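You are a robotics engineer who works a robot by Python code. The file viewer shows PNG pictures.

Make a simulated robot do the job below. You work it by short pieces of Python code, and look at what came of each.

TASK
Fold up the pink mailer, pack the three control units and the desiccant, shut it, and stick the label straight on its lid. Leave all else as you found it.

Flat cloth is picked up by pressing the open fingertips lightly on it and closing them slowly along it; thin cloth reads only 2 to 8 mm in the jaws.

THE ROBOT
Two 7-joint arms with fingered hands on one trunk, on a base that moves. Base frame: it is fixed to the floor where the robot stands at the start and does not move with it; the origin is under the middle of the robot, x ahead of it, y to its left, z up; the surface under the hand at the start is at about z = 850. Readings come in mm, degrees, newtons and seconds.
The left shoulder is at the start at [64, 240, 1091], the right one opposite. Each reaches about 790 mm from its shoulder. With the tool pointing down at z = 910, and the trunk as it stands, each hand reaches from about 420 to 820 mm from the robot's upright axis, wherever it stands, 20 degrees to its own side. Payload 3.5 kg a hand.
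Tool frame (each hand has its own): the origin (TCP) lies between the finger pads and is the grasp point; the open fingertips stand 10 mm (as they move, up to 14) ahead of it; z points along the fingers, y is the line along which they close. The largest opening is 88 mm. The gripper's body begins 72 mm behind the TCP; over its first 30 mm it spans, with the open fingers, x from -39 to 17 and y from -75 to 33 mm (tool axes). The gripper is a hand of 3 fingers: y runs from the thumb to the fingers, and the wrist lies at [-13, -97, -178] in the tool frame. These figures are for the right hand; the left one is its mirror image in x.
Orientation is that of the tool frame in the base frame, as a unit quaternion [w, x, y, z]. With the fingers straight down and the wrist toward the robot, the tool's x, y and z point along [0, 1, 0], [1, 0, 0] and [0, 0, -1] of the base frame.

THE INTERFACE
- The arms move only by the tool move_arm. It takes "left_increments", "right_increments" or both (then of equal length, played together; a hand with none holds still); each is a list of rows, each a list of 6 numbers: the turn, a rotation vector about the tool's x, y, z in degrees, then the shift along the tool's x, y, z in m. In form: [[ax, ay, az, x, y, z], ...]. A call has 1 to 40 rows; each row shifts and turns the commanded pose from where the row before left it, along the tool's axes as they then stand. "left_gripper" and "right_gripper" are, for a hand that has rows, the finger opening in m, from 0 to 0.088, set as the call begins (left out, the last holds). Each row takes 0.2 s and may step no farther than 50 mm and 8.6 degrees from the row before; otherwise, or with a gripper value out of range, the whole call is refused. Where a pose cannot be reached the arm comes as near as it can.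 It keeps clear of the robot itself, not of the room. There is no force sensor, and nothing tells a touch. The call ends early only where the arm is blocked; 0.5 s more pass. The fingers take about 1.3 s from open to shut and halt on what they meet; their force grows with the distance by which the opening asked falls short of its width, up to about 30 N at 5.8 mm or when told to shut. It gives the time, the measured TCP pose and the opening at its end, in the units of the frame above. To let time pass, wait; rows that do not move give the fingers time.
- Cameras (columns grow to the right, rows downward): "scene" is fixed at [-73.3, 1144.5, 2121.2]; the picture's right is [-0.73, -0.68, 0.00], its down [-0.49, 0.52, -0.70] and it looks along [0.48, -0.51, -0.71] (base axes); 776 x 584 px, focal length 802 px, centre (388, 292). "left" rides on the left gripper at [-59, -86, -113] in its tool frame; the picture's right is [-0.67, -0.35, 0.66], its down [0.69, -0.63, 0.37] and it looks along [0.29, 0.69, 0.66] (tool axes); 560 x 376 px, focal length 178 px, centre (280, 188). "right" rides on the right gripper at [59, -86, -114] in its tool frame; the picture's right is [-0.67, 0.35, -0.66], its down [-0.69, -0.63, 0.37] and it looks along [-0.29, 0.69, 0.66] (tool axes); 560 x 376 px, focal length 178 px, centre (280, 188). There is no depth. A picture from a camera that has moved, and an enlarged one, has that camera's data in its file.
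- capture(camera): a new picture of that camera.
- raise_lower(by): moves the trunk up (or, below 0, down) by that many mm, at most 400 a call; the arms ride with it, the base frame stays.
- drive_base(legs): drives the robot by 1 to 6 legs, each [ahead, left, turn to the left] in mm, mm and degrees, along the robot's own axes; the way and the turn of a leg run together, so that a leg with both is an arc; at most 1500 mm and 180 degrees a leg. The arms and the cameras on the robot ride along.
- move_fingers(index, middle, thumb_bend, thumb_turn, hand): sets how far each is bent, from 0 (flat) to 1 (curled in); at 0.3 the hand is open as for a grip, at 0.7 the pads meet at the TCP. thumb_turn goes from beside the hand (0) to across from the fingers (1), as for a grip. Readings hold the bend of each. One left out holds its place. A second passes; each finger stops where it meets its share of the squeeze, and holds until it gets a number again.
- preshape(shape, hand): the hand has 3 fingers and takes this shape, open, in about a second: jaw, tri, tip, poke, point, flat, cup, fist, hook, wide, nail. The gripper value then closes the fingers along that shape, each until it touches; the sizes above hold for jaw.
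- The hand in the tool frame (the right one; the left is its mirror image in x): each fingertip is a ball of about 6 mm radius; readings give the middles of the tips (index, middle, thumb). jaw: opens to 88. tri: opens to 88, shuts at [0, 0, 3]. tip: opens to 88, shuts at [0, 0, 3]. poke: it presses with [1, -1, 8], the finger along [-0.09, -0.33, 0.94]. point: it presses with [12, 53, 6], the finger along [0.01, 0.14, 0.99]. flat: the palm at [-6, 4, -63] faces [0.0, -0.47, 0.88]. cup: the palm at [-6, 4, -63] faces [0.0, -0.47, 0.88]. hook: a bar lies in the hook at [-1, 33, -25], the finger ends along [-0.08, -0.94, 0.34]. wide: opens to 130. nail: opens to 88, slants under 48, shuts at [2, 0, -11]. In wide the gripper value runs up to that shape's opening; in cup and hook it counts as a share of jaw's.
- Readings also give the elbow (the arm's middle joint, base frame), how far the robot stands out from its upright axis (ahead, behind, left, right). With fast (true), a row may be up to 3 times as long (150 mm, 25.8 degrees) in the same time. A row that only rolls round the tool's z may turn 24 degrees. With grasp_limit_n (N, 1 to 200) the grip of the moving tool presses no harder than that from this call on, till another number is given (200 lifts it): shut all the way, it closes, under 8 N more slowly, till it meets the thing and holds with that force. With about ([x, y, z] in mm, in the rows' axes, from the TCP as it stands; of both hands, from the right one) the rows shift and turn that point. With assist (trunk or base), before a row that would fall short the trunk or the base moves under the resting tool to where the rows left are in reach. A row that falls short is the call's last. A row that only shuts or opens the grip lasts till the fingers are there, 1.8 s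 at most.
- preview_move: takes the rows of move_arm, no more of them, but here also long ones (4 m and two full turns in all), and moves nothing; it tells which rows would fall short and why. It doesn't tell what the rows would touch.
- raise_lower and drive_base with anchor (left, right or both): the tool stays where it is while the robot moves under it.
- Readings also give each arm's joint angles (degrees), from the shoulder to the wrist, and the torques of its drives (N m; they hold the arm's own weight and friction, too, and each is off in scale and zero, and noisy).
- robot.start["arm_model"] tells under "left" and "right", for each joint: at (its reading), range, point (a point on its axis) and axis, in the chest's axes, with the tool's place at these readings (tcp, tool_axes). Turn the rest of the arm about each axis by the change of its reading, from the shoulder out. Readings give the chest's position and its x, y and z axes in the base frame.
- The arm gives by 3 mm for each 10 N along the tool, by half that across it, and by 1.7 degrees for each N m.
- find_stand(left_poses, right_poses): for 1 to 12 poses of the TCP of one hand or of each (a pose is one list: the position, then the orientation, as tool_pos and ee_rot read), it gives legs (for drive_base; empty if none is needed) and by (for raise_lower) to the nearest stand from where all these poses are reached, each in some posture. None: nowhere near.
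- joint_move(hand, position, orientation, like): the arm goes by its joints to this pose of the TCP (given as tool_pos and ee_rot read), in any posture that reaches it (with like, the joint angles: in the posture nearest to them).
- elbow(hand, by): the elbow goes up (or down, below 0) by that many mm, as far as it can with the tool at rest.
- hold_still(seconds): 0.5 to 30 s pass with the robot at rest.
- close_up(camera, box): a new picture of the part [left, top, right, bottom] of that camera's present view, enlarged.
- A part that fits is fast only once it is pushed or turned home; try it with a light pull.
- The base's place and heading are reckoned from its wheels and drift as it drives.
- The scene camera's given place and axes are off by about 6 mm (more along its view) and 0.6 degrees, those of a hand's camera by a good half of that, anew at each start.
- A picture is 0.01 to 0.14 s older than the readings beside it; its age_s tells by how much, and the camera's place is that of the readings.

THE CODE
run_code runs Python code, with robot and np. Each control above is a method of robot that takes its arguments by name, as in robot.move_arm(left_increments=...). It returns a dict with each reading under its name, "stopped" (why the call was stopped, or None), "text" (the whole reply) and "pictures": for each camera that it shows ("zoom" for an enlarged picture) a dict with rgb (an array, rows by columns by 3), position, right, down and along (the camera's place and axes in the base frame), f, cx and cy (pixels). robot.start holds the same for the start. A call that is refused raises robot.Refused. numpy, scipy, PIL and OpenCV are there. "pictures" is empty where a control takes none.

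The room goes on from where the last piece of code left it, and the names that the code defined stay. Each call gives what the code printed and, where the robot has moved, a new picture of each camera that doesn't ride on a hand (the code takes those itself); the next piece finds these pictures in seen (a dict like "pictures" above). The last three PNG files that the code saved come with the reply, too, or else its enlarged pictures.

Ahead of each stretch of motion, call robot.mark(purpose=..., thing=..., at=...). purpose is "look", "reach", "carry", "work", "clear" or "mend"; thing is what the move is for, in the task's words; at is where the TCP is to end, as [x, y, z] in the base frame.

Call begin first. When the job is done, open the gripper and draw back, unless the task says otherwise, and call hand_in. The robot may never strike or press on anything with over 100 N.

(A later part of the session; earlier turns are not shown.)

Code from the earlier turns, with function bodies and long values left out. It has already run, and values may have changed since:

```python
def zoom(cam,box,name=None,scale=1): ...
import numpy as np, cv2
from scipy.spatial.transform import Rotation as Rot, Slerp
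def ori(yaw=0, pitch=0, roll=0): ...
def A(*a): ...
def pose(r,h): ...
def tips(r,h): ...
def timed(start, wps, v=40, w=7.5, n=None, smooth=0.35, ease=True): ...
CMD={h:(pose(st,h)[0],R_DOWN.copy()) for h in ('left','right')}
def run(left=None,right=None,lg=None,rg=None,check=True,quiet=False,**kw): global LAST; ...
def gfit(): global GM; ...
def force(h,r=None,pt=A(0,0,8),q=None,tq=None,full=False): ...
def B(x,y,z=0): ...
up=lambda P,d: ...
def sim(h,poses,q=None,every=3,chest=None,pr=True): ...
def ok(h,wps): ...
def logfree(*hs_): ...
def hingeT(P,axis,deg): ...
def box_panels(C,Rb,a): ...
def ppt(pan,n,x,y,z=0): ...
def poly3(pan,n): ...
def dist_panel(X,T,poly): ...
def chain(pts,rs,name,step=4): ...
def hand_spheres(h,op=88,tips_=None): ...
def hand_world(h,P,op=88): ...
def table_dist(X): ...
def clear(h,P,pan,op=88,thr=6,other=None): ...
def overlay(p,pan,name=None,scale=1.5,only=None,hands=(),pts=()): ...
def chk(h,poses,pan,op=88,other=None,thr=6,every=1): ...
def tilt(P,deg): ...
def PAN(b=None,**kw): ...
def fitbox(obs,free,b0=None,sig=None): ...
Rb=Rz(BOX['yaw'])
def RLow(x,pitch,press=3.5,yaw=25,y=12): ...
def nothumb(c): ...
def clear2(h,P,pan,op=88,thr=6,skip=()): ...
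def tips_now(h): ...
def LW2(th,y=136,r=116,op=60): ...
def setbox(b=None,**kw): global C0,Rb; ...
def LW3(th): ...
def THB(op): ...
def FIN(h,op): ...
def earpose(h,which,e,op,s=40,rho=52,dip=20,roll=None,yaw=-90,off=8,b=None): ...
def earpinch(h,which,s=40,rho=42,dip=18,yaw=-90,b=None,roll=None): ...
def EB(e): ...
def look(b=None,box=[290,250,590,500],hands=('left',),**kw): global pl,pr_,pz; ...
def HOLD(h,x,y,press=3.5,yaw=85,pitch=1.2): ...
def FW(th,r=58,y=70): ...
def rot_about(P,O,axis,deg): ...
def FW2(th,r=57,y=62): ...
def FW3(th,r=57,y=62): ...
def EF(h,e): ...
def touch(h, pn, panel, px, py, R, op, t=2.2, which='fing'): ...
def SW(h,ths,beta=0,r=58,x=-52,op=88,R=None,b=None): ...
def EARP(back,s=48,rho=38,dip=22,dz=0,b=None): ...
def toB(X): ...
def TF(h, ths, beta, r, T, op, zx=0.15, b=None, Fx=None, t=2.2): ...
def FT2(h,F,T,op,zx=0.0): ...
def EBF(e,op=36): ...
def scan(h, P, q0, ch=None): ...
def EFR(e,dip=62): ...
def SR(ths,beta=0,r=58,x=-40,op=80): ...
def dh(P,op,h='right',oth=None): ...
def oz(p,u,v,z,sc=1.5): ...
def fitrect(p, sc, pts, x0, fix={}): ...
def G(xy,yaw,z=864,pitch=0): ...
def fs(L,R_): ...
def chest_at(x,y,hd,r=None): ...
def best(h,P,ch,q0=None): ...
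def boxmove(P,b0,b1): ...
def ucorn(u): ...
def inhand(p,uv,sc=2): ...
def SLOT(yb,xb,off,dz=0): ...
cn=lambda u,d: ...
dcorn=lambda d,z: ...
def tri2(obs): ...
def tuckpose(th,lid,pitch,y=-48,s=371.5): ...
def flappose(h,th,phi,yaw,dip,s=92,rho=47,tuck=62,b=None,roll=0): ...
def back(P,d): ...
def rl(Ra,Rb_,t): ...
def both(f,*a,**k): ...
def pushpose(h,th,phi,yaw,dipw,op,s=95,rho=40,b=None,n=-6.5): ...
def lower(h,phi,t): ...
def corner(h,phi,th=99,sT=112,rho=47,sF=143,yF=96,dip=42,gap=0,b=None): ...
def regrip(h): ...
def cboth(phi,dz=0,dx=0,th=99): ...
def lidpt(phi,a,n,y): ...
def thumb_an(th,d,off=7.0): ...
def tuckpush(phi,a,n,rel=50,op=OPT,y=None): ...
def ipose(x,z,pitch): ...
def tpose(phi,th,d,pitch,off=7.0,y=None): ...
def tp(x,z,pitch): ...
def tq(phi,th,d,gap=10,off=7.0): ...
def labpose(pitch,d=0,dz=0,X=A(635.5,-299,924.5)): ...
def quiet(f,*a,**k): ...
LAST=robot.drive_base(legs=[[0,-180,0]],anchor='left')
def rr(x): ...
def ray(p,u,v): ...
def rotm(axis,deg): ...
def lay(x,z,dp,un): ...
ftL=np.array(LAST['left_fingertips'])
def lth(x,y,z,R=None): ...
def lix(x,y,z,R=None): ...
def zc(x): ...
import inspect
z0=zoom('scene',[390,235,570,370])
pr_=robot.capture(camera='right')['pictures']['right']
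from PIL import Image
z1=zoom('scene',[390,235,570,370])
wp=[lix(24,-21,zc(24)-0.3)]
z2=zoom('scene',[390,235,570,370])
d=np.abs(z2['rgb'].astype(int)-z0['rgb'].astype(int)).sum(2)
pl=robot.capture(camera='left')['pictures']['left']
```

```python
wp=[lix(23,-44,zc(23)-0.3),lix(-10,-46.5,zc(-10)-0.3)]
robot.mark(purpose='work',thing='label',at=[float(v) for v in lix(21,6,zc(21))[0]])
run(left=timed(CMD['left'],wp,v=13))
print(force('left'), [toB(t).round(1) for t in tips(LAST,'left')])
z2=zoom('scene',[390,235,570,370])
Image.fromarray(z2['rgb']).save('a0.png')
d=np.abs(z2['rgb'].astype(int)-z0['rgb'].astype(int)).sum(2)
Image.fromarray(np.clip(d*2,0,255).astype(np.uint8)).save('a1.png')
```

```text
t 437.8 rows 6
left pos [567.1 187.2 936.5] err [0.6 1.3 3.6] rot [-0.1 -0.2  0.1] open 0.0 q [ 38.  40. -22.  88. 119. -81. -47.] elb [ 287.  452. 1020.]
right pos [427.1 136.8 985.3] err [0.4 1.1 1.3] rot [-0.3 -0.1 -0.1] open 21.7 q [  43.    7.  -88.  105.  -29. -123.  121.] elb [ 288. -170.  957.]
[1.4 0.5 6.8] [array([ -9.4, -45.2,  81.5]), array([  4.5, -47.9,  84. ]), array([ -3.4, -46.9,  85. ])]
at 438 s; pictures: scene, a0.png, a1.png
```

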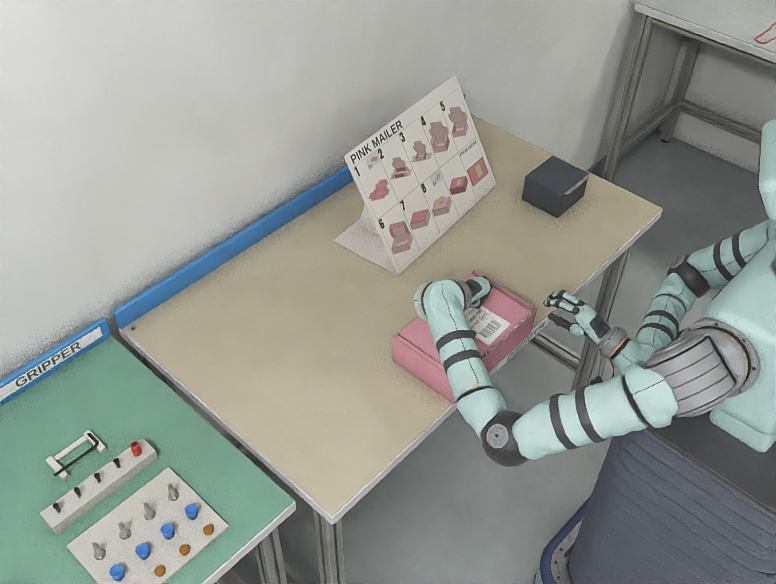

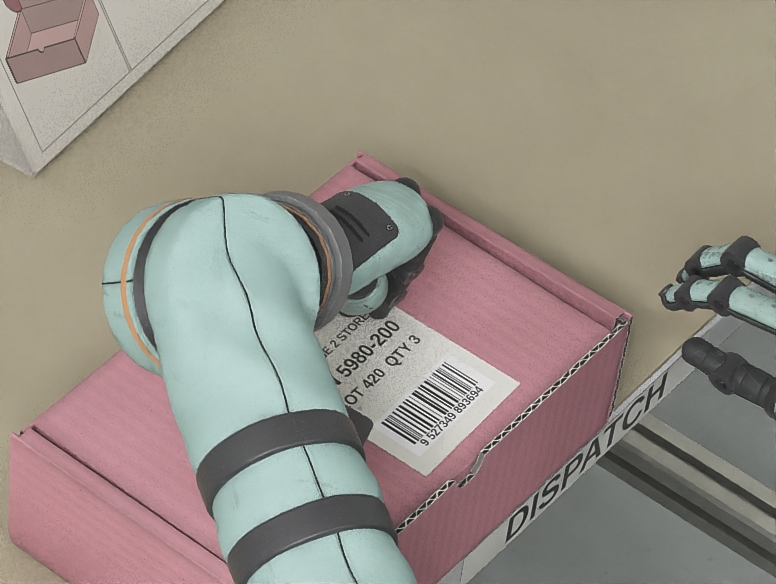

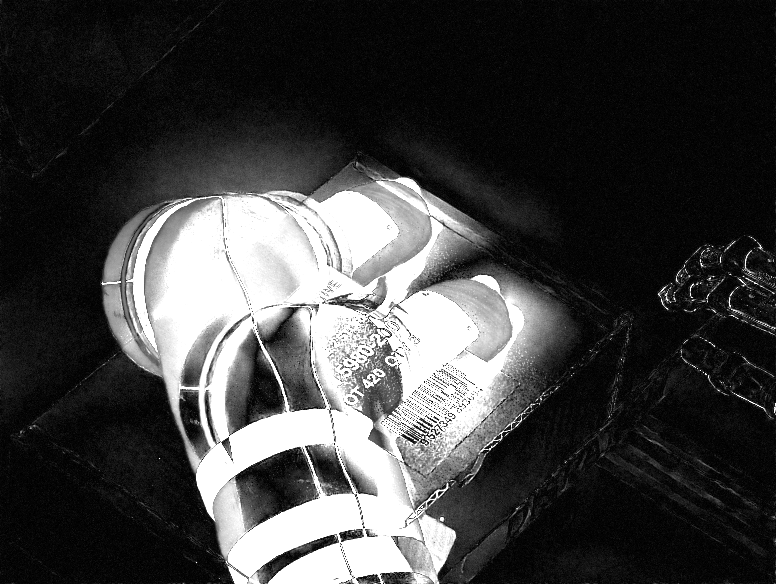

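```python
wp=[lix(-73,-49,zc(-73)-0.2),lix(-75.5,3,zc(-75)-0.2),lix(22,6,zc(22)-0.3)]
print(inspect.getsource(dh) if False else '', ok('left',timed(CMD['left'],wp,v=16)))
pts=timed(CMD['left'],wp,v=16); print(len(pts)); print([toB(p+R@ftL[0]).round(1).tolist() for p,R in pts])
print([toB(t).round(1) for t in tips(LAST,'right')])
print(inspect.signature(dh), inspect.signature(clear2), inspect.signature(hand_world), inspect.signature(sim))
```

```text
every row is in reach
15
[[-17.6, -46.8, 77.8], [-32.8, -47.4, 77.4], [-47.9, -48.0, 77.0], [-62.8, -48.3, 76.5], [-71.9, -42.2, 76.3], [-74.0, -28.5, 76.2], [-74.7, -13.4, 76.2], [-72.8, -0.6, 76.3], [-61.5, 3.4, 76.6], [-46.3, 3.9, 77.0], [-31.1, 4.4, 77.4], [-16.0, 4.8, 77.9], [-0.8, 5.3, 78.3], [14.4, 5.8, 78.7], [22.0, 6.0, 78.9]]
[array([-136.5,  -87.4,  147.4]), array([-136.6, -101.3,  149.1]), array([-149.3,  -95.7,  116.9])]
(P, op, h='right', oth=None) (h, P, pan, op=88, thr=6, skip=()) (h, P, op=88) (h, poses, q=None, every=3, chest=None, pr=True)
at 438 s; pictures: scene
```

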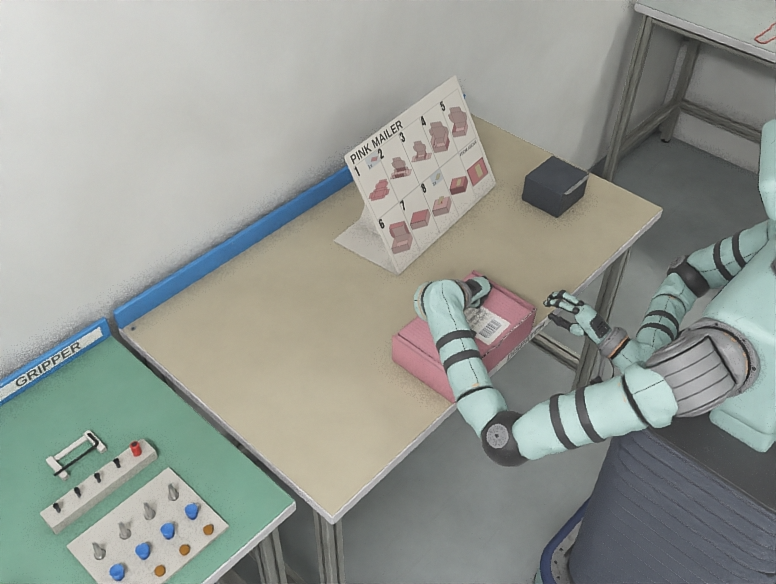

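```python
xy=[(-22,-47),(-38,-48),(-54,-49),(-67,-50),(-73,-48),(-74,-36),(-74.5,-21),(-75,-7),(-75,3),(-68,5),(-54,5),(-38,5),(-22,5.5),(-6,6),(9,6.5),(19,7),(22,7)]
pts=[lix(x,y,zc(x)-0.3) for x,y in xy]
print(ok('left',pts))
run(left=pts)
print(force('left'), [toB(t).round(1) for t in tips(LAST,'left')])
z2=zoom('scene',[390,235,570,370])
Image.fromarray(z2['rgb']).save('a0.png')
d=np.abs(z2['rgb'].astype(int)-z0['rgb'].astype(int)).sum(2)
Image.fromarray(np.clip(d*2,0,255).astype(np.uint8)).save('a1.png')
pl=robot.capture(camera='left')['pictures']['left']
Image.fromarray(pl['rgb']).resize((1120,752),Image.LANCZOS).save('a2.png')
```

```text
every row is in reach
t 441.6 rows 17
left pos [596.5 241.  937.5] err [-1.2  1.1  3.6] rot [-0.2  0.1 -0.2] open 0.0 q [ 42.  41. -20.  76. 127. -88. -54.] elb [ 300.  452. 1037.]
right pos [426.4 136.7 985.5] err [-0.3  1.   1.5] rot [-0.3 -0.1 -0.1] open 21.7 q [  43.    7.  -88.  105.  -29. -123.  122.] elb [ 286. -172.  960.]
[-4.   0.2  6.8] [array([20.9,  8.1, 82.6]), array([34.8,  5.3, 85. ]), array([26.9,  6.4, 86. ])]
at 442 s; pictures: scene, a0.png, a1.png, a2.png
```

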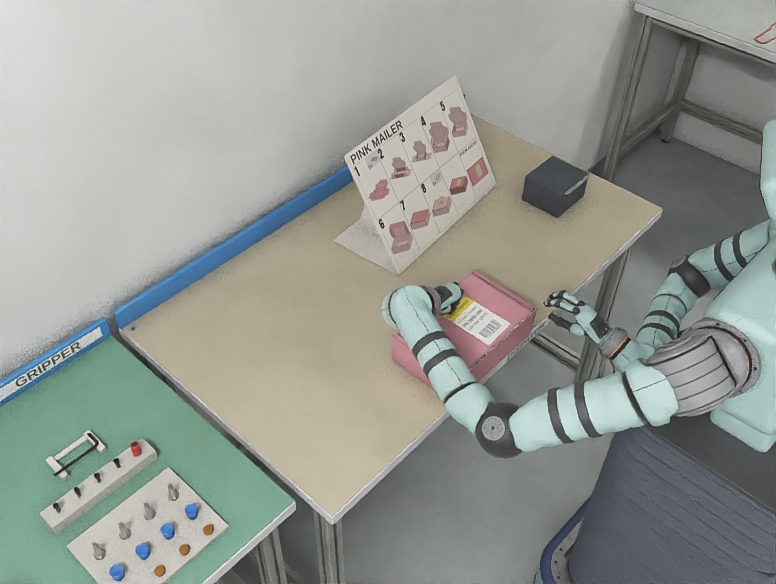

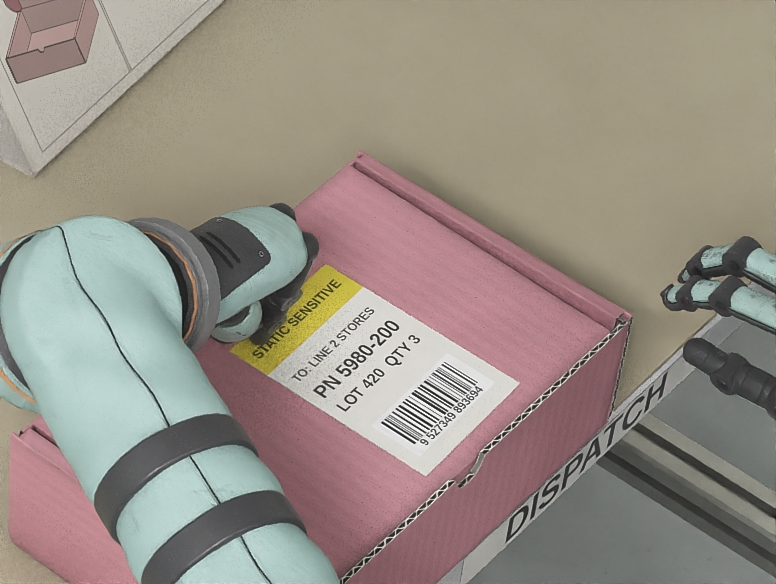

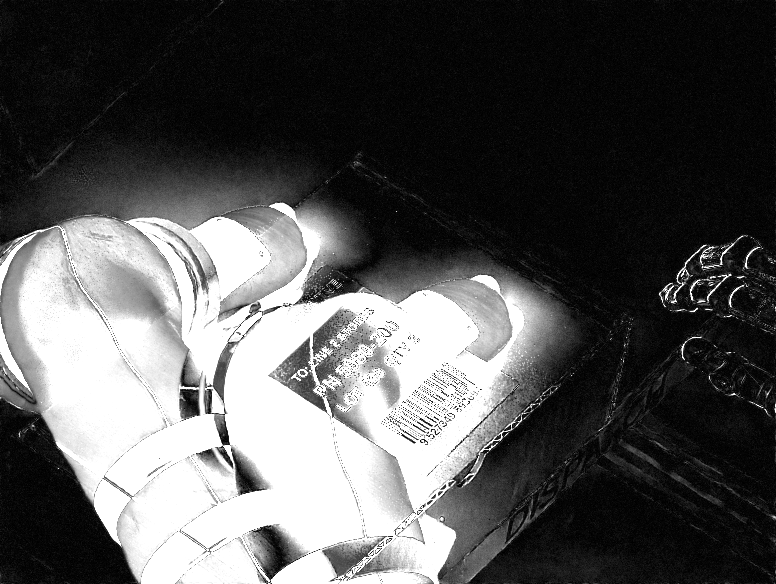

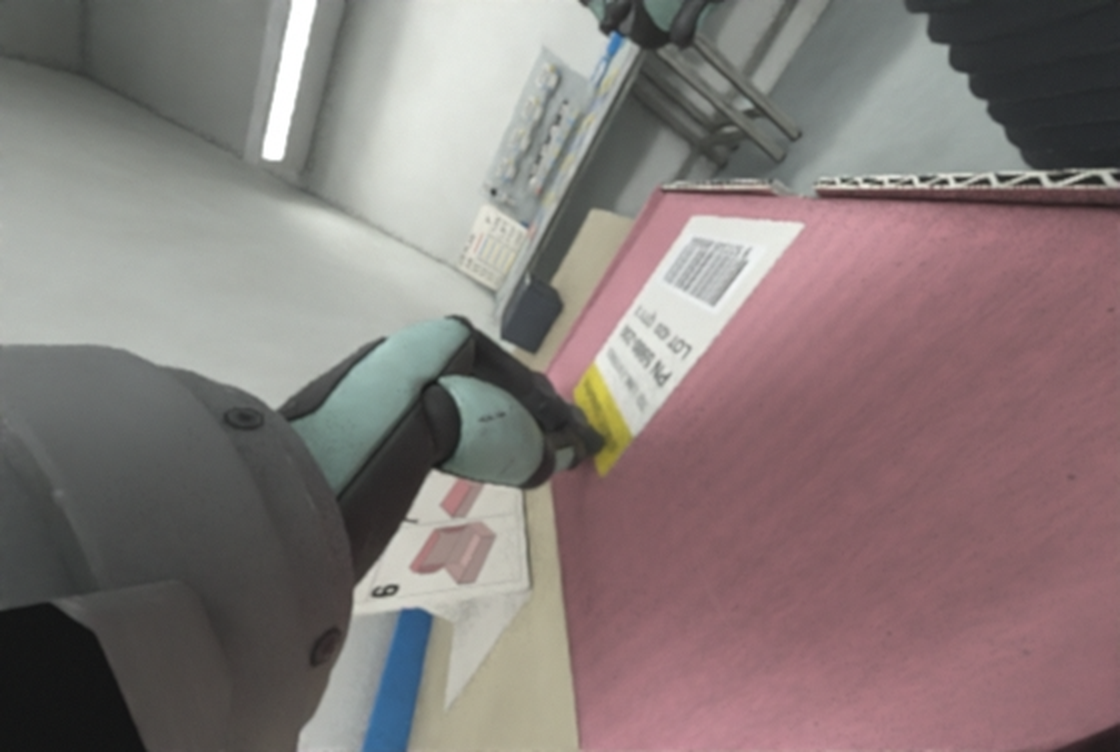

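```python
Rr=CMD['right'][1]; pR,RR=pose(LAST,'right'); ftR=np.array(LAST['right_fingertips'])
print(ftR, np.round(Rr,2))
off=[Rb.T@(Rr@t) for t in ftR]; print(np.round(off,1))
for Rn,nm in ((Rr,'same'),(ori(0.9,55),'p55'),(ori(15,55),'y15p55'),(ori(15,45),'y15p45'),(ori(25,50),'y25p50')):
    o=[Rb.T@(Rn@t) for t in ftR]; mid=(o[0]+o[1])/2
    def P(x,y,z): return (B(*(A(x,y,z)-mid)),Rn)
    path=timed(CMD['right'],[P(-122,-4,52),P(-84,-4,52)],v=28)
    print(nm,np.round(o,0).tolist(),len(path),ok('right',path))
    sim('right',path,every=3)
```

```text
[[  5.2  16.8   3.8]
 [ -8.8  17.3   2.9]
 [ -0.5 -16.8   2.1]] [[-0.1  0.3  0.9]
 [ 1.   0.1  0. ]
 [-0.1  0.9 -0.3]]
[[  9.1   6.5  14.1]
 [  9.   -7.5  15.8]
 [ -3.7  -1.7 -16.4]]
same [[9.0, 6.0, 14.0], [9.0, -7.0, 16.0], [-4.0, -2.0, -16.0]] 8 right hand would fall short: row 6 (row 6: the arm would meet the robot's body; short by 10.0 mm and 0.0 degrees; the last pose is in reach with the t
0 [  42.    5.  -87.  101.  -32. -119.  121.] elb [ 275. -165.  953.] 
3 [  35.   -6.  -84.   79.  -43. -109.  126.] elb [ 236. -115.  939.] 
6 [  35.  -16.  -80.   57.  -51. -101.  133.] elb [222. -67. 950.] 
7 [ 37. -16. -79.  55. -51. -99. 134.] elb [227. -64. 954.] 
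p55 [[13.0, 5.0, 12.0], [12.0, -9.0, 13.0], [-8.0, -0.0, -15.0]] 8 every row is in reach
0 [  41.    5.  -86.  102.  -31. -120.  121.] elb [ 273. -164.  952.] 
3 [  35.   -7.  -81.   85.  -35. -110.  121.] elb [ 232. -111.  938.] 
6 [  37.  -15.  -77.   68.  -33. -103.  125.] elb [230. -70. 953.] 
7 [  38.  -15.  -76.   67.  -33. -102.  125.] elb [236. -68. 957.] 
y15p55 [[11.0, 8.0, 12.0], [14.0, -6.0, 13.0], [-8.0, -2.0, -15.0]] 7 every row is in reach
0 [  42.    6.  -87.  102.  -30. -119.  121.] elb [ 277. -168.  954.] 
3 [  40.   -1.  -85.   90.  -30. -103.  121.] elb [ 262. -137.  948.] 
6 [ 42.  -3. -81.  80. -32. -90. 121.] elb [ 268. -122.  956.] 
y15p45 [[13.0, 9.0, 9.0], [16.0, -5.0, 10.0], [-10.0, -3.0, -13.0]] 7 every row is in reach
0 [  42.    6.  -87.  103.  -29. -119.  120.] elb [ 278. -168.  955.] 
3 [  41.   -1.  -83.   94.  -21. -104.  116.] elb [ 266. -137.  951.] 
6 [ 44.  -2. -78.  86. -17. -92. 113.] elb [ 279. -124.  963.] 
y25p50 [[10.0, 10.0, 10.0], [16.0, -3.0, 11.0], [-8.0, -4.0, -14.0]] 7 every row is in reach
0 [  43.    7.  -87.  104.  -29. -118.  121.] elb [ 281. -171.  957.] 
3 [ 45.   5. -87.  97. -23. -98. 119.] elb [ 289. -161.  964.] 
6 [ 48.   5. -83.  89. -23. -82. 117.] elb [ 302. -156.  975.]
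at 442 s; pictures: scene
```

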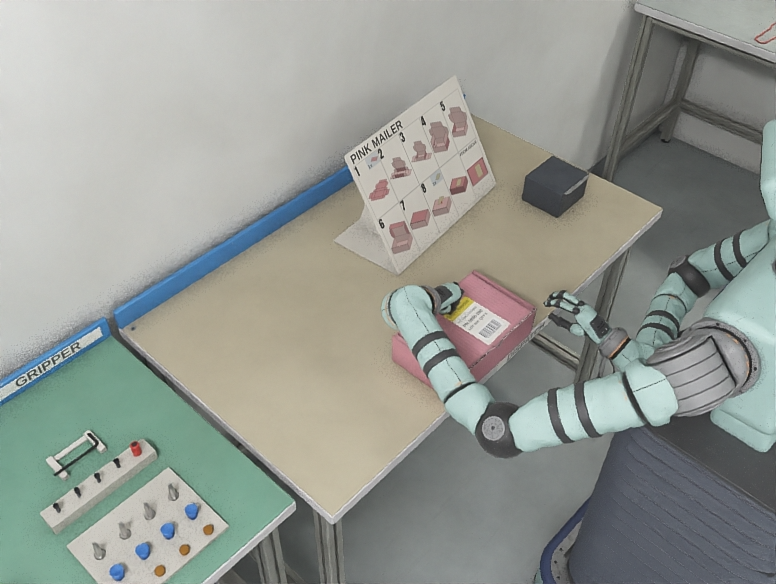

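```python
hw=hand_world('right',CMD['right'],22); print(type(hw), [type(a) for a in hw] if isinstance(hw,(tuple,list)) else hw.shape)
for yw,pt in ((20,55),(20,65),(25,70),(20,70)):
    Rn=ori(yw,pt); o=[Rb.T@(Rn@t) for t in ftR]
    def P(x,y,z): return (B(*(A(x,y,z)-o[1])),Rn)
    path=timed(CMD['right'],[P(-122,-3,50),P(-84,-3,50)],v=28)
    print(yw,pt,np.round(o,0).tolist(),len(path),ok('right',path))
    hw=hand_world('right',P(-102,-3,50),22)
    try:
        X,rad=hw[0],hw[1]
        Xb=np.array([toB(x) for x in X]); rad=np.array(rad)
        fx=Xb[:,0]+rad; i=np.argsort(-fx)[:10]
        print([(Xb[k].round(0).tolist(),round(float(fx[k]),1)) for k in i]); print('lowest over table',[(Xb[k].round(0).tolist(),float(rad[k])) for k in np.argsort(Xb[:,2]-rad) if fx[k]>-125][:3])
    except Exception as e: print(e)
```

```text
<class 'tuple'> [<class 'numpy.ndarray'>, <class 'numpy.ndarray'>, <class 'list'>]
20 55 [[10.0, 9.0, 12.0], [15.0, -4.0, 13.0], [-7.0, -3.0, -15.0]] 8 every row is in reach
[([-102.0, -3.0, 50.0], -95.9), ([-103.0, -4.0, 54.0], -96.3), ([-103.0, -4.0, 58.0], -96.6), ([-104.0, -5.0, 63.0], -96.9), ([-104.0, -5.0, 67.0], -97.3), ([-104.0, -5.0, 67.0], -97.3), ([-105.0, -6.0, 71.0], -98.2), ([-107.0, -7.0, 75.0], -99.2), ([-108.0, -7.0, 79.0], -100.2), ([-107.0, 10.0, 50.0], -100.8)]
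lowest over table [([-124.0, -1.0, 21.0], 6.0), ([-128.0, -3.0, 22.0], 6.5), ([-107.0, 10.0, 50.0], 6.0)]
20 65 [[8.0, 8.0, 14.0], [12.0, -5.0, 14.0], [-5.0, -2.0, -16.0]] 8 every row is in reach
[([-102.0, -3.0, 50.0], -95.9), ([-103.0, -4.0, 54.0], -96.9), ([-104.0, -5.0, 58.0], -98.0), ([-106.0, -5.0, 62.0], -99.0), ([-107.0, -6.0, 66.0], -100.0), ([-107.0, -6.0, 66.0], -100.0), ([-107.0, 10.0, 50.0], -100.7), ([-109.0, -7.0, 70.0], -101.6), ([-109.0, 9.0, 53.0], -102.9), ([-111.0, -8.0, 74.0], -103.2)]
lowest over table [([-132.0, -3.0, 18.0], 7.5), ([-128.0, -2.0, 18.0], 7.0), ([-124.0, -1.0, 18.0], 6.5)]
25 70 [[6.0, 9.0, 14.0], [11.0, -5.0, 15.0], [-3.0, -2.0, -17.0]] 8 every row is in reach
[([-102.0, -3.0, 50.0], -95.9), ([-103.0, -4.0, 54.0], -97.1), ([-105.0, -5.0, 58.0], -98.4), ([-106.0, -6.0, 62.0], -99.7), ([-108.0, -7.0, 66.0], -101.0), ([-108.0, -7.0, 66.0], -101.0), ([-108.0, 10.0, 50.0], -101.8), ([-110.0, -8.0, 69.0], -102.8), ([-110.0, 9.0, 52.0], -104.2), ([-112.0, -9.0, 73.0], -104.6)]
lowest over table [([-129.0, -5.0, 16.0], 7.5), ([-125.0, -3.0, 16.0], 7.0), ([-121.0, -2.0, 17.0], 6.5)]
20 70 [[7.0, 8.0, 14.0], [11.0, -5.0, 15.0], [-3.0, -2.0, -17.0]] 8 every row is in reach
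[([-102.0, -3.0, 50.0], -95.9), ([-103.0, -4.0, 54.0], -97.2), ([-105.0, -5.0, 58.0], -98.6), ([-107.0, -6.0, 62.0], -100.0), ([-107.0, 10.0, 50.0], -100.6), ([-108.0, -6.0, 66.0], -101.4), ([-108.0, -6.0, 66.0], -101.4), ([-109.0, 9.0, 52.0], -103.1), ([-110.0, -8.0, 69.0], -103.3), ([-112.0, -9.0, 73.0], -105.2)]
lowest over table [([-129.0, -2.0, 16.0], 7.5), ([-125.0, -1.0, 16.0], 7.0), ([-121.0, 0.0, 17.0], 6.5)]
at 442 s; pictures: scene
```

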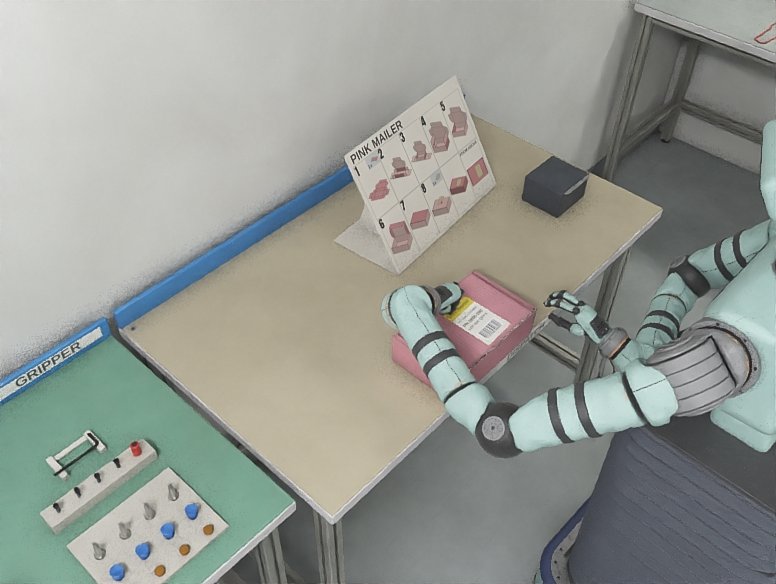

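```python
Rn=ori(20,68); o=[Rb.T@(Rn@t) for t in ftR]
def PM(x,y,z): return (B(*(A(x,y,z)-o[1])),Rn)
pl0,Rl0=CMD['left']
Lp=timed(CMD['left'],[(pl0+A(0,0,22),Rl0),(pl0+A(-35,75,75),Rl0)],n=7)
Rp=timed(CMD['right'],[PM(-128,-22,62),PM(-114,-1,48)],n=7)
print(ok('left',Lp),ok('right',Rp))
print([toB(p+R@ftR[1]).round(0).tolist() for p,R in Rp])
print([toB(p+R@ftL[0]).round(0).tolist() for p,R in Lp])
for P_ in Rp:
    X,rad,_=hand_world('right',P_,22); Xb=np.array([toB(x) for x in X]); m=Xb[:,2]-rad<82
    print(round(float((Xb[m,0]+rad[m]).max()),1) if m.any() else None,end=' ')
robot.mark(purpose='mend',thing='pink mailer',at=[float(v) for v in PM(-84,-1,48)[0]])
run(left=Lp,right=Rp)
print(force('right'),[toB(t).round(1) for t in tips(LAST,'right')])
z3=zoom('scene',[390,235,570,370]); Image.fromarray(z3['rgb']).save('a0.png')
pr_=robot.capture(camera='right')['pictures']['right']; Image.fromarray(pr_['rgb']).resize((1120,752),Image.LANCZOS).save('a2.png')
```

```text
every row is in reach every row is in reach
[[-136.0, -94.0, 139.0], [-134.0, -77.0, 121.0], [-132.0, -61.0, 103.0], [-130.0, -44.0, 85.0], [-126.0, -27.0, 69.0], [-120.0, -10.0, 54.0], [-114.0, -1.0, 48.0]]
[[22.0, 7.0, 89.0], [18.0, 17.0, 103.0], [12.0, 29.0, 116.0], [5.0, 44.0, 127.0], [-1.0, 59.0, 138.0], [-8.0, 75.0, 149.0], [-12.0, 83.0, 154.0]]
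-232.8 -141.9 -140.6 -124.3 -120.3 -113.7 -107.9 t 443.4 rows 7
left pos [ 562.3  315.6 1007.5] err [-0.4  0.7 -1.4] rot [-0.1 -0.1  0.1] open 0.0 q [ 38.  56. -14.  85. 140. -95. -48.] elb [ 265.  512. 1076.]
right pos [445.4 236.2 885.8] err [-0.2  0.9  0.8] rot [ 0.  -0.1 -0.2] open 21.7 q [  46.   -4.  -95.   74.  -36. -101.  140.] elb [ 282. -116.  964.]
[ 0.8  0.7 -0.1] [array([-118.1,   13.3,   48. ]), array([-114.2,   -0.2,   48.8]), array([-129.6,    3.3,   17.4])]
at 443 s; pictures: scene, a0.png, a2.png
```

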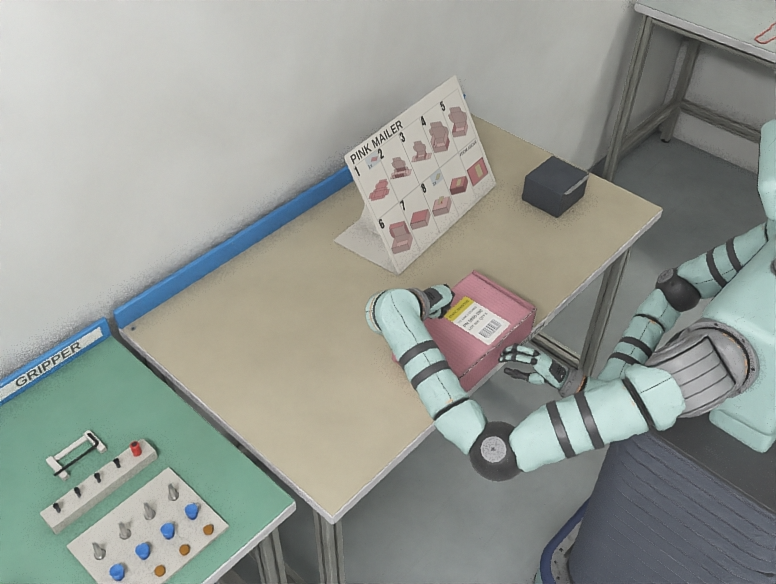

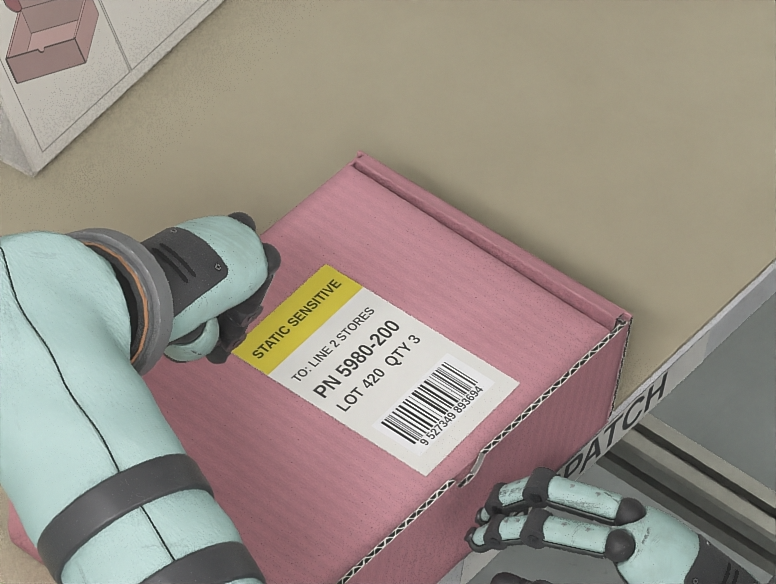

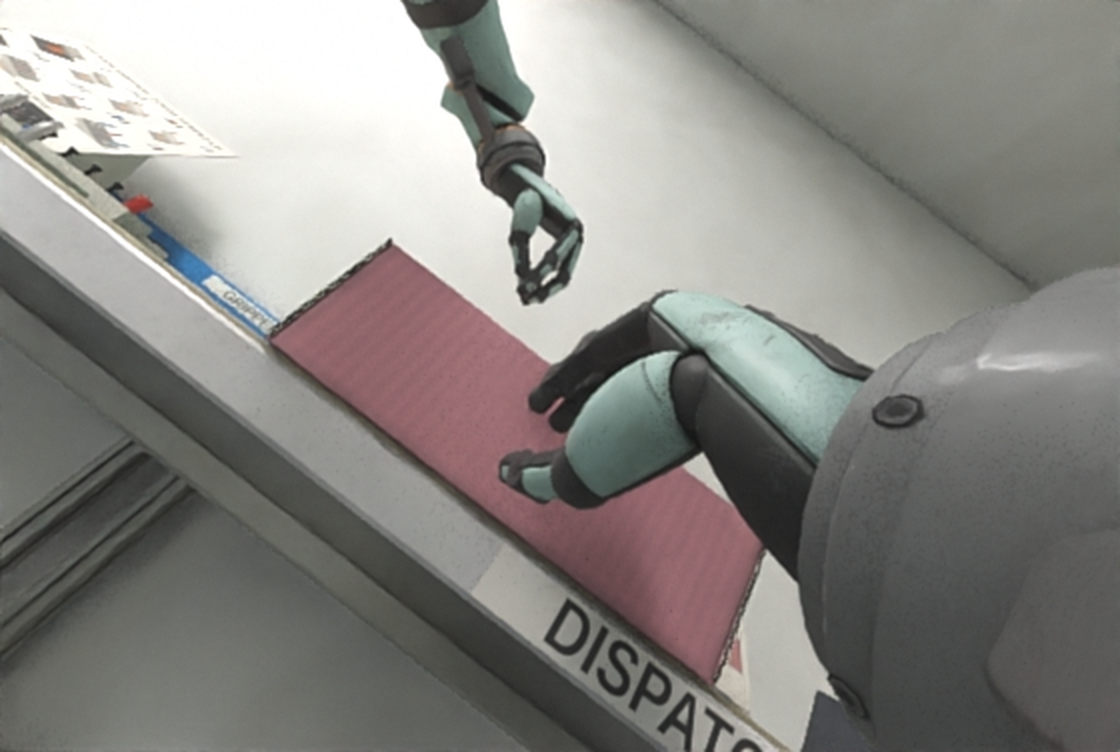

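```python
pl0,Rl0=CMD['left']
Lp=timed(CMD['left'],[(A(470,440,1040),Rl0)],n=7)
Rp=[PM(x,-1,48) for x in (-107,-102,-97.5,-93,-89,-85.5,-84)]
print(ok('left',Lp),ok('right',Rp))
run(left=Lp,right=Rp,lg=88)
print(force('right'),[toB(t).round(1) for t in tips(LAST,'right')])
z3=zoom('scene',[380,230,560,365]); Image.fromarray(z3['rgb']).save('a0.png')
pl=robot.capture(camera='left')['pictures']['left']; Image.fromarray(pl['rgb']).resize((1120,752),Image.LANCZOS).save('a2.png')
```

```text
every row is in reach every row is in reach
t 445.2 rows 7
left pos [ 469.2  440.6 1039.4] err [-0.8  0.6 -0.6] rot [-0.  -0.2  0. ] open 81.5 q [  16.   73.    3.   89.  162. -106.  -54.] elb [ 168.  576. 1118.]
right pos [474.7 235.6 886.4] err [-0.9 -0.2  1.4] rot [ 0.1 -0.2 -0.1] open 21.5 q [ 47.  -4. -91.  70. -40. -95. 140.] elb [ 287. -114.  969.]
[-2.7 -0.9  0.1] [array([-88.9,  12.2,  48.6]), array([-84.9,  -1.3,  49.4]), array([-100.3,    2.2,   18. ])]
at 446 s; pictures: scene, a0.png, a2.png
```

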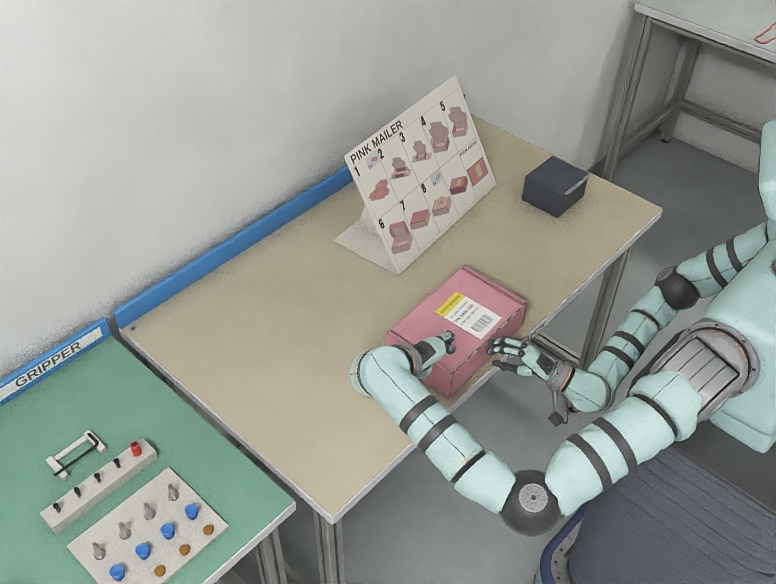

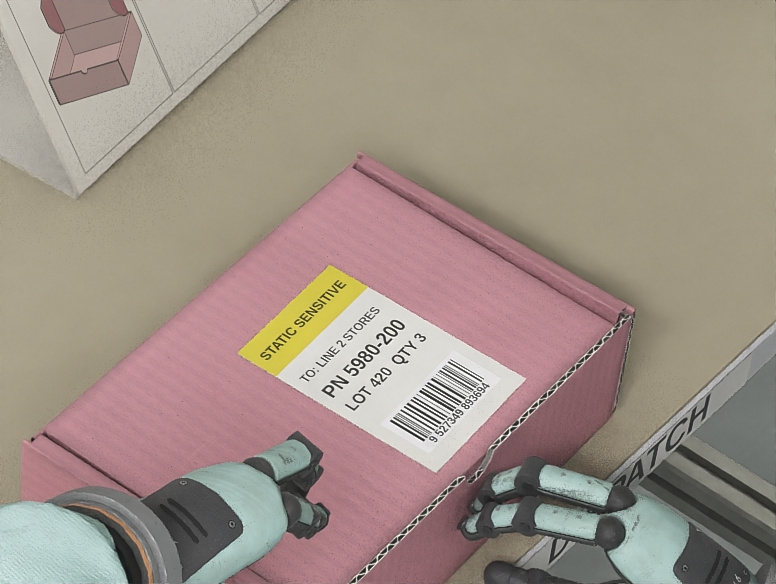

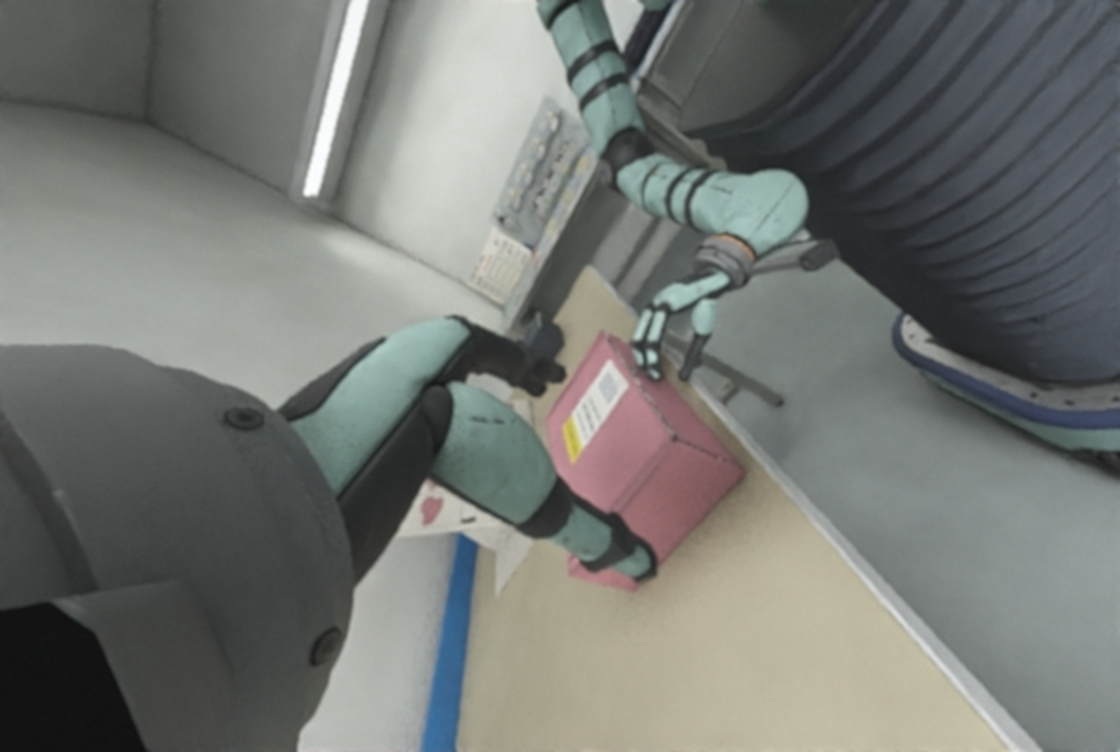

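```python
pr0,Rr0=CMD['right']; pl0,Rl0=CMD['left']
Rend=(A(400,20,990),ori(10,60)); Lend=(A(440,540,1020),Rot.from_euler('z',25,degrees=True).as_matrix()@Rl0)
Rp=timed(CMD['right'],[(pr0+A(-30,-12,14),Rr0),Rend],n=10)
Lp=timed(CMD['left'],[Lend],n=10)
print(ok('right',Rp),'|',ok('left',Lp))
sim('right',Rp,every=3); sim('left',Lp,every=3)
for P_ in Rp:
    X,rad,_=hand_world('right',P_,88); X=np.array(X)
    print(np.round(P_[0]),round(float((X[:,0]+rad).max())),round(float((X[:,2]-rad).min())))
```

```text
every row is in reach | every row is in reach
0 [ 44.  -2. -90.  74. -42. -94. 137.] elb [ 277. -122.  962.] 
3 [ 37.  10. -87.  99. -42. -97. 123.] elb [ 263. -192.  944.] 
6 [ 30.  22. -82. 120. -42. -97. 112.] elb [ 235. -260.  939.] 
9 [ 23.  31. -77. 135. -41. -96. 104.] elb [ 200. -310.  942.] 
0 [  16.   67.    9.   88.  159. -112.  -47.] elb [ 171.  567. 1093.] 
3 [  12.   61.   22.   89.  153. -117.  -40.] elb [ 154.  559. 1064.] 
6 [   7.   58.   29.   89.  148. -116.  -38.] elb [ 134.  556. 1052.] 
9 [   4.   57.   35.   88.  144. -114.  -38.] elb [ 119.  554. 1045.] 
[463. 231. 891.] 493 811
[447. 213. 902.] 477 825
[438. 190. 914.] 469 839
[432. 164. 926.] 463 855
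[426. 138. 937.] 458 870
[420. 112. 949.] 453 886
[415.  85. 961.] 448 901
[409.  59. 972.] 443 916
[403.  33. 984.] 438 932
[400.  20. 990.] 435 939
at 448 s; pictures: scene
```

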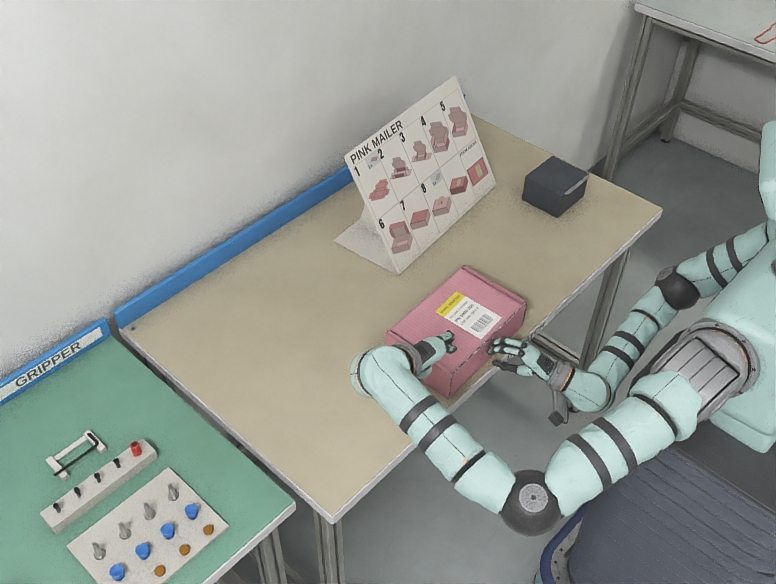

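```python
robot.mark(purpose='clear',thing='pink mailer',at=[400.,20.,990.])
run(left=Lp[:2],right=Rp[:2],quiet=True)
run(left=Lp[2:],right=Rp[2:],rg=88)
zf=zoom('scene',[375,250,555,405]); Image.fromarray(zf['rgb']).save('a0.png')
pr_=robot.capture(camera='right')['pictures']['right']; Image.fromarray(pr_['rgb']).resize((1120,752),Image.LANCZOS).save('a1.png')
pl=robot.capture(camera='left')['pictures']['left']; Image.fromarray(pl['rgb']).resize((1120,752),Image.LANCZOS).save('a2.png')
```

```text
t 451.7 rows 8
left pos [ 439.9  538.5 1019.2] err [-0.1 -1.5 -0.8] rot [-0.3 -0.1  0.1] open 81.5 q [ -8.  71.  25.  88. 152. -93. -55.] elb [  87.  581. 1112.]
right pos [399.4  20.4 991.6] err [-0.6  0.4  1.6] rot [-0.2  0.2  0.3] open 81.3 q [  35.   32.  -86.  136.  -29. -113.  115.] elb [ 254. -310.  969.]
at 453 s; pictures: scene, a0.png, a1.png, a2.png
```

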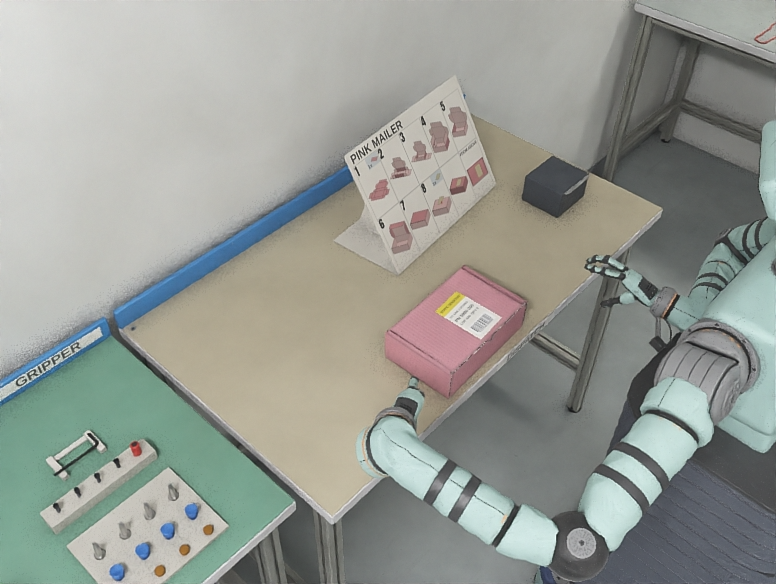

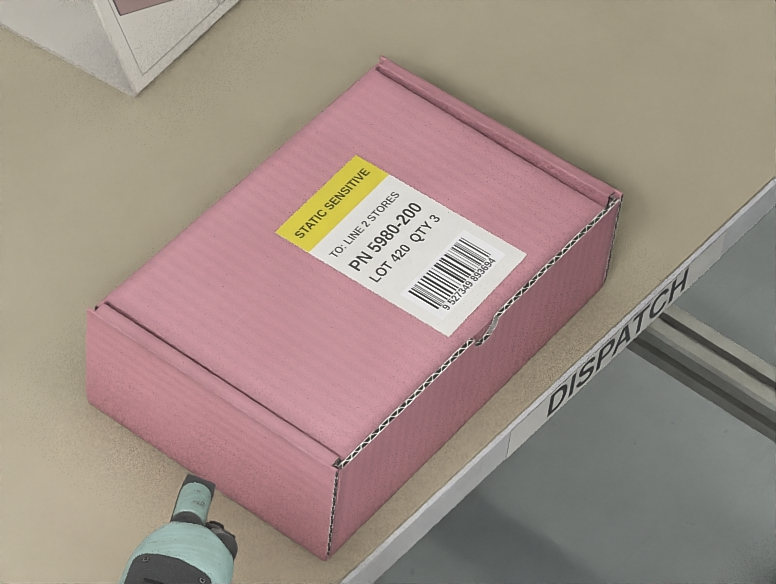

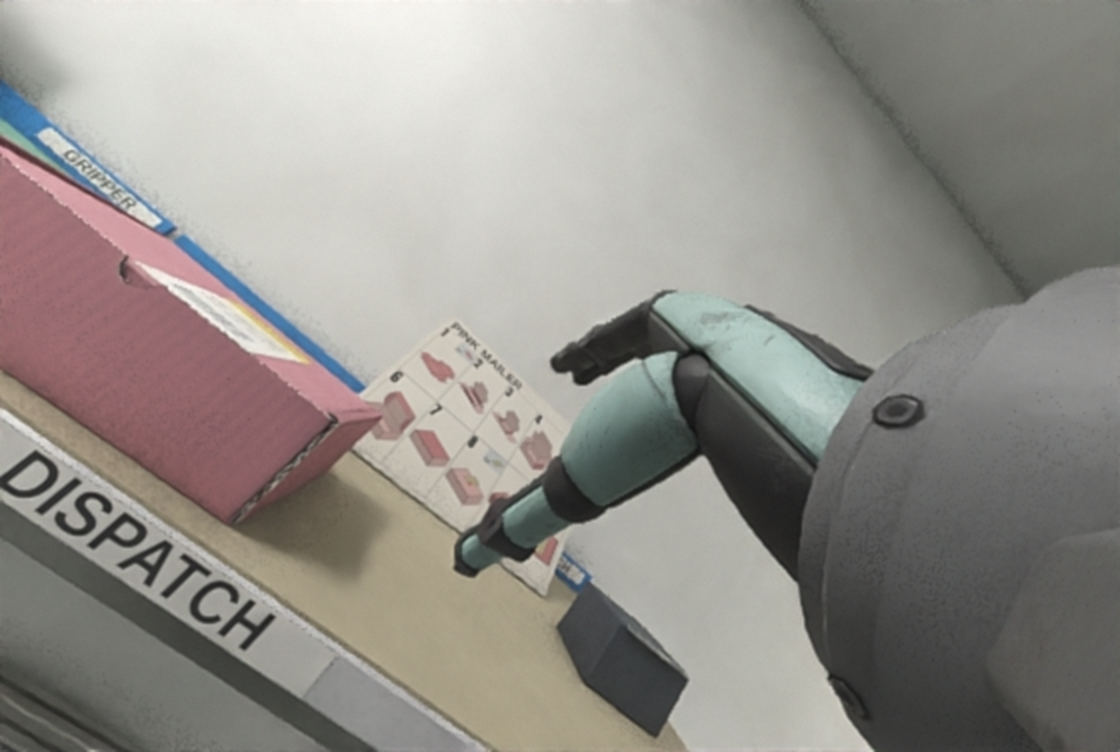

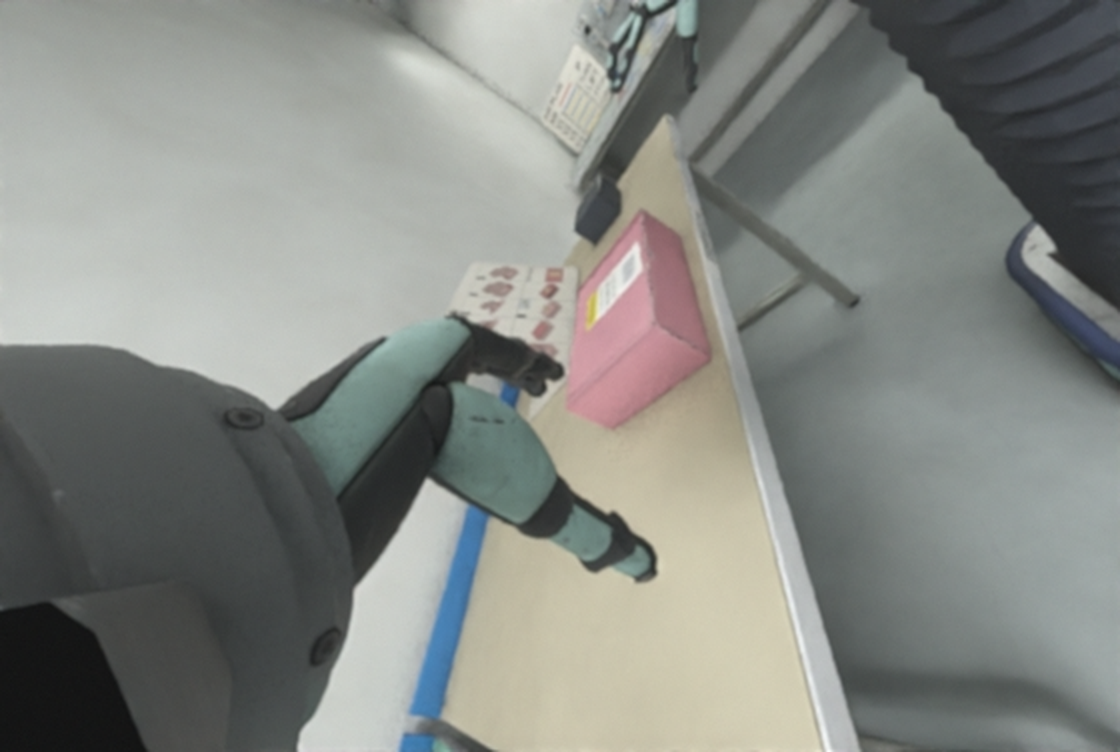

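```python
import cv2
def bp(p,u,v,z):
    d=np.array(p['along'])+np.array(p['right'])*(u-p['cx'])/p['f']+np.array(p['down'])*(v-p['cy'])/p['f']; o=np.array(p['position'],float)
    return o+d*(z-o[2])/d[2]
zf=zoom('scene',[375,250,555,385])
# rectify at lid height
H=800;W=1000;s=3.0
ys,xs=np.mgrid[0:H,0:W]; X=np.stack([578+(H/2-ys)/s,232+(W/2-xs)/s,np.full(xs.shape,928.)],-1)-np.array(zf['position'])
zc_=X@np.array(zf['along']); u=zf['cx']+zf['f']*(X@np.array(zf['right']))/zc_; v=zf['cy']+zf['f']*(X@np.array(zf['down']))/zc_
top=cv2.remap(zf['rgb'],u.astype(np.float32),v.astype(np.float32),cv2.INTER_CUBIC)
Image.fromarray(top).save('a0.png')
t=top.astype(int); m=((t[...,1]>150)&(t[...,0]-t[...,1]<28)&(t[...,1]>0.85*t[...,0])&((t.sum(2)>520)|(t[...,2]<90))).astype(np.uint8)
m=cv2.morphologyEx(m,cv2.MORPH_CLOSE,np.ones((15,15),np.uint8)); m=cv2.morphologyEx(m,cv2.MORPH_OPEN,np.ones((15,15),np.uint8))
c=max(cv2.findContours(m,cv2.RETR_EXTERNAL,cv2.CHAIN_APPROX_NONE)[0],key=cv2.contourArea); r=cv2.minAreaRect(c); print('label',r[0],np.array(r[1])/s,r[2])
# seams of lid and side walls
g=cv2.GaussianBlur(top.astype(np.float32).sum(2),(0,0),1.2)
for nm,(a,b) in (('left seam',(90,190)),('right seam',(810,900))):
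    yy=np.arange(220,580,6); xx=[a+np.argmin(g[y,a:b]) for y in yy]; k=np.polyfit(yy,xx,1); print(nm,round(np.degrees(np.arctan(k[0])),2),round(np.polyval(k,400)),np.std(xx-np.polyval(k,yy)).round(1))
s0=robot.start['pictures']['scene']['rgb']; s1=robot.capture(camera='scene')['pictures']['scene']['rgb']
Image.fromarray(np.hstack([s0,s1])).save('a1.png')
Image.fromarray(np.clip(np.abs(s0.astype(int)-s1).sum(2)*2,0,255).astype(np.uint8)).save('a2.png')
```

```text
label (532.9374389648438, 437.5509338378906) [117.1  76.2] 87.25504302978516
left seam 1.7 119 0.3
right seam 1.91 825 11.0
at 456 s; pictures: a0.png, a1.png, a2.png
```

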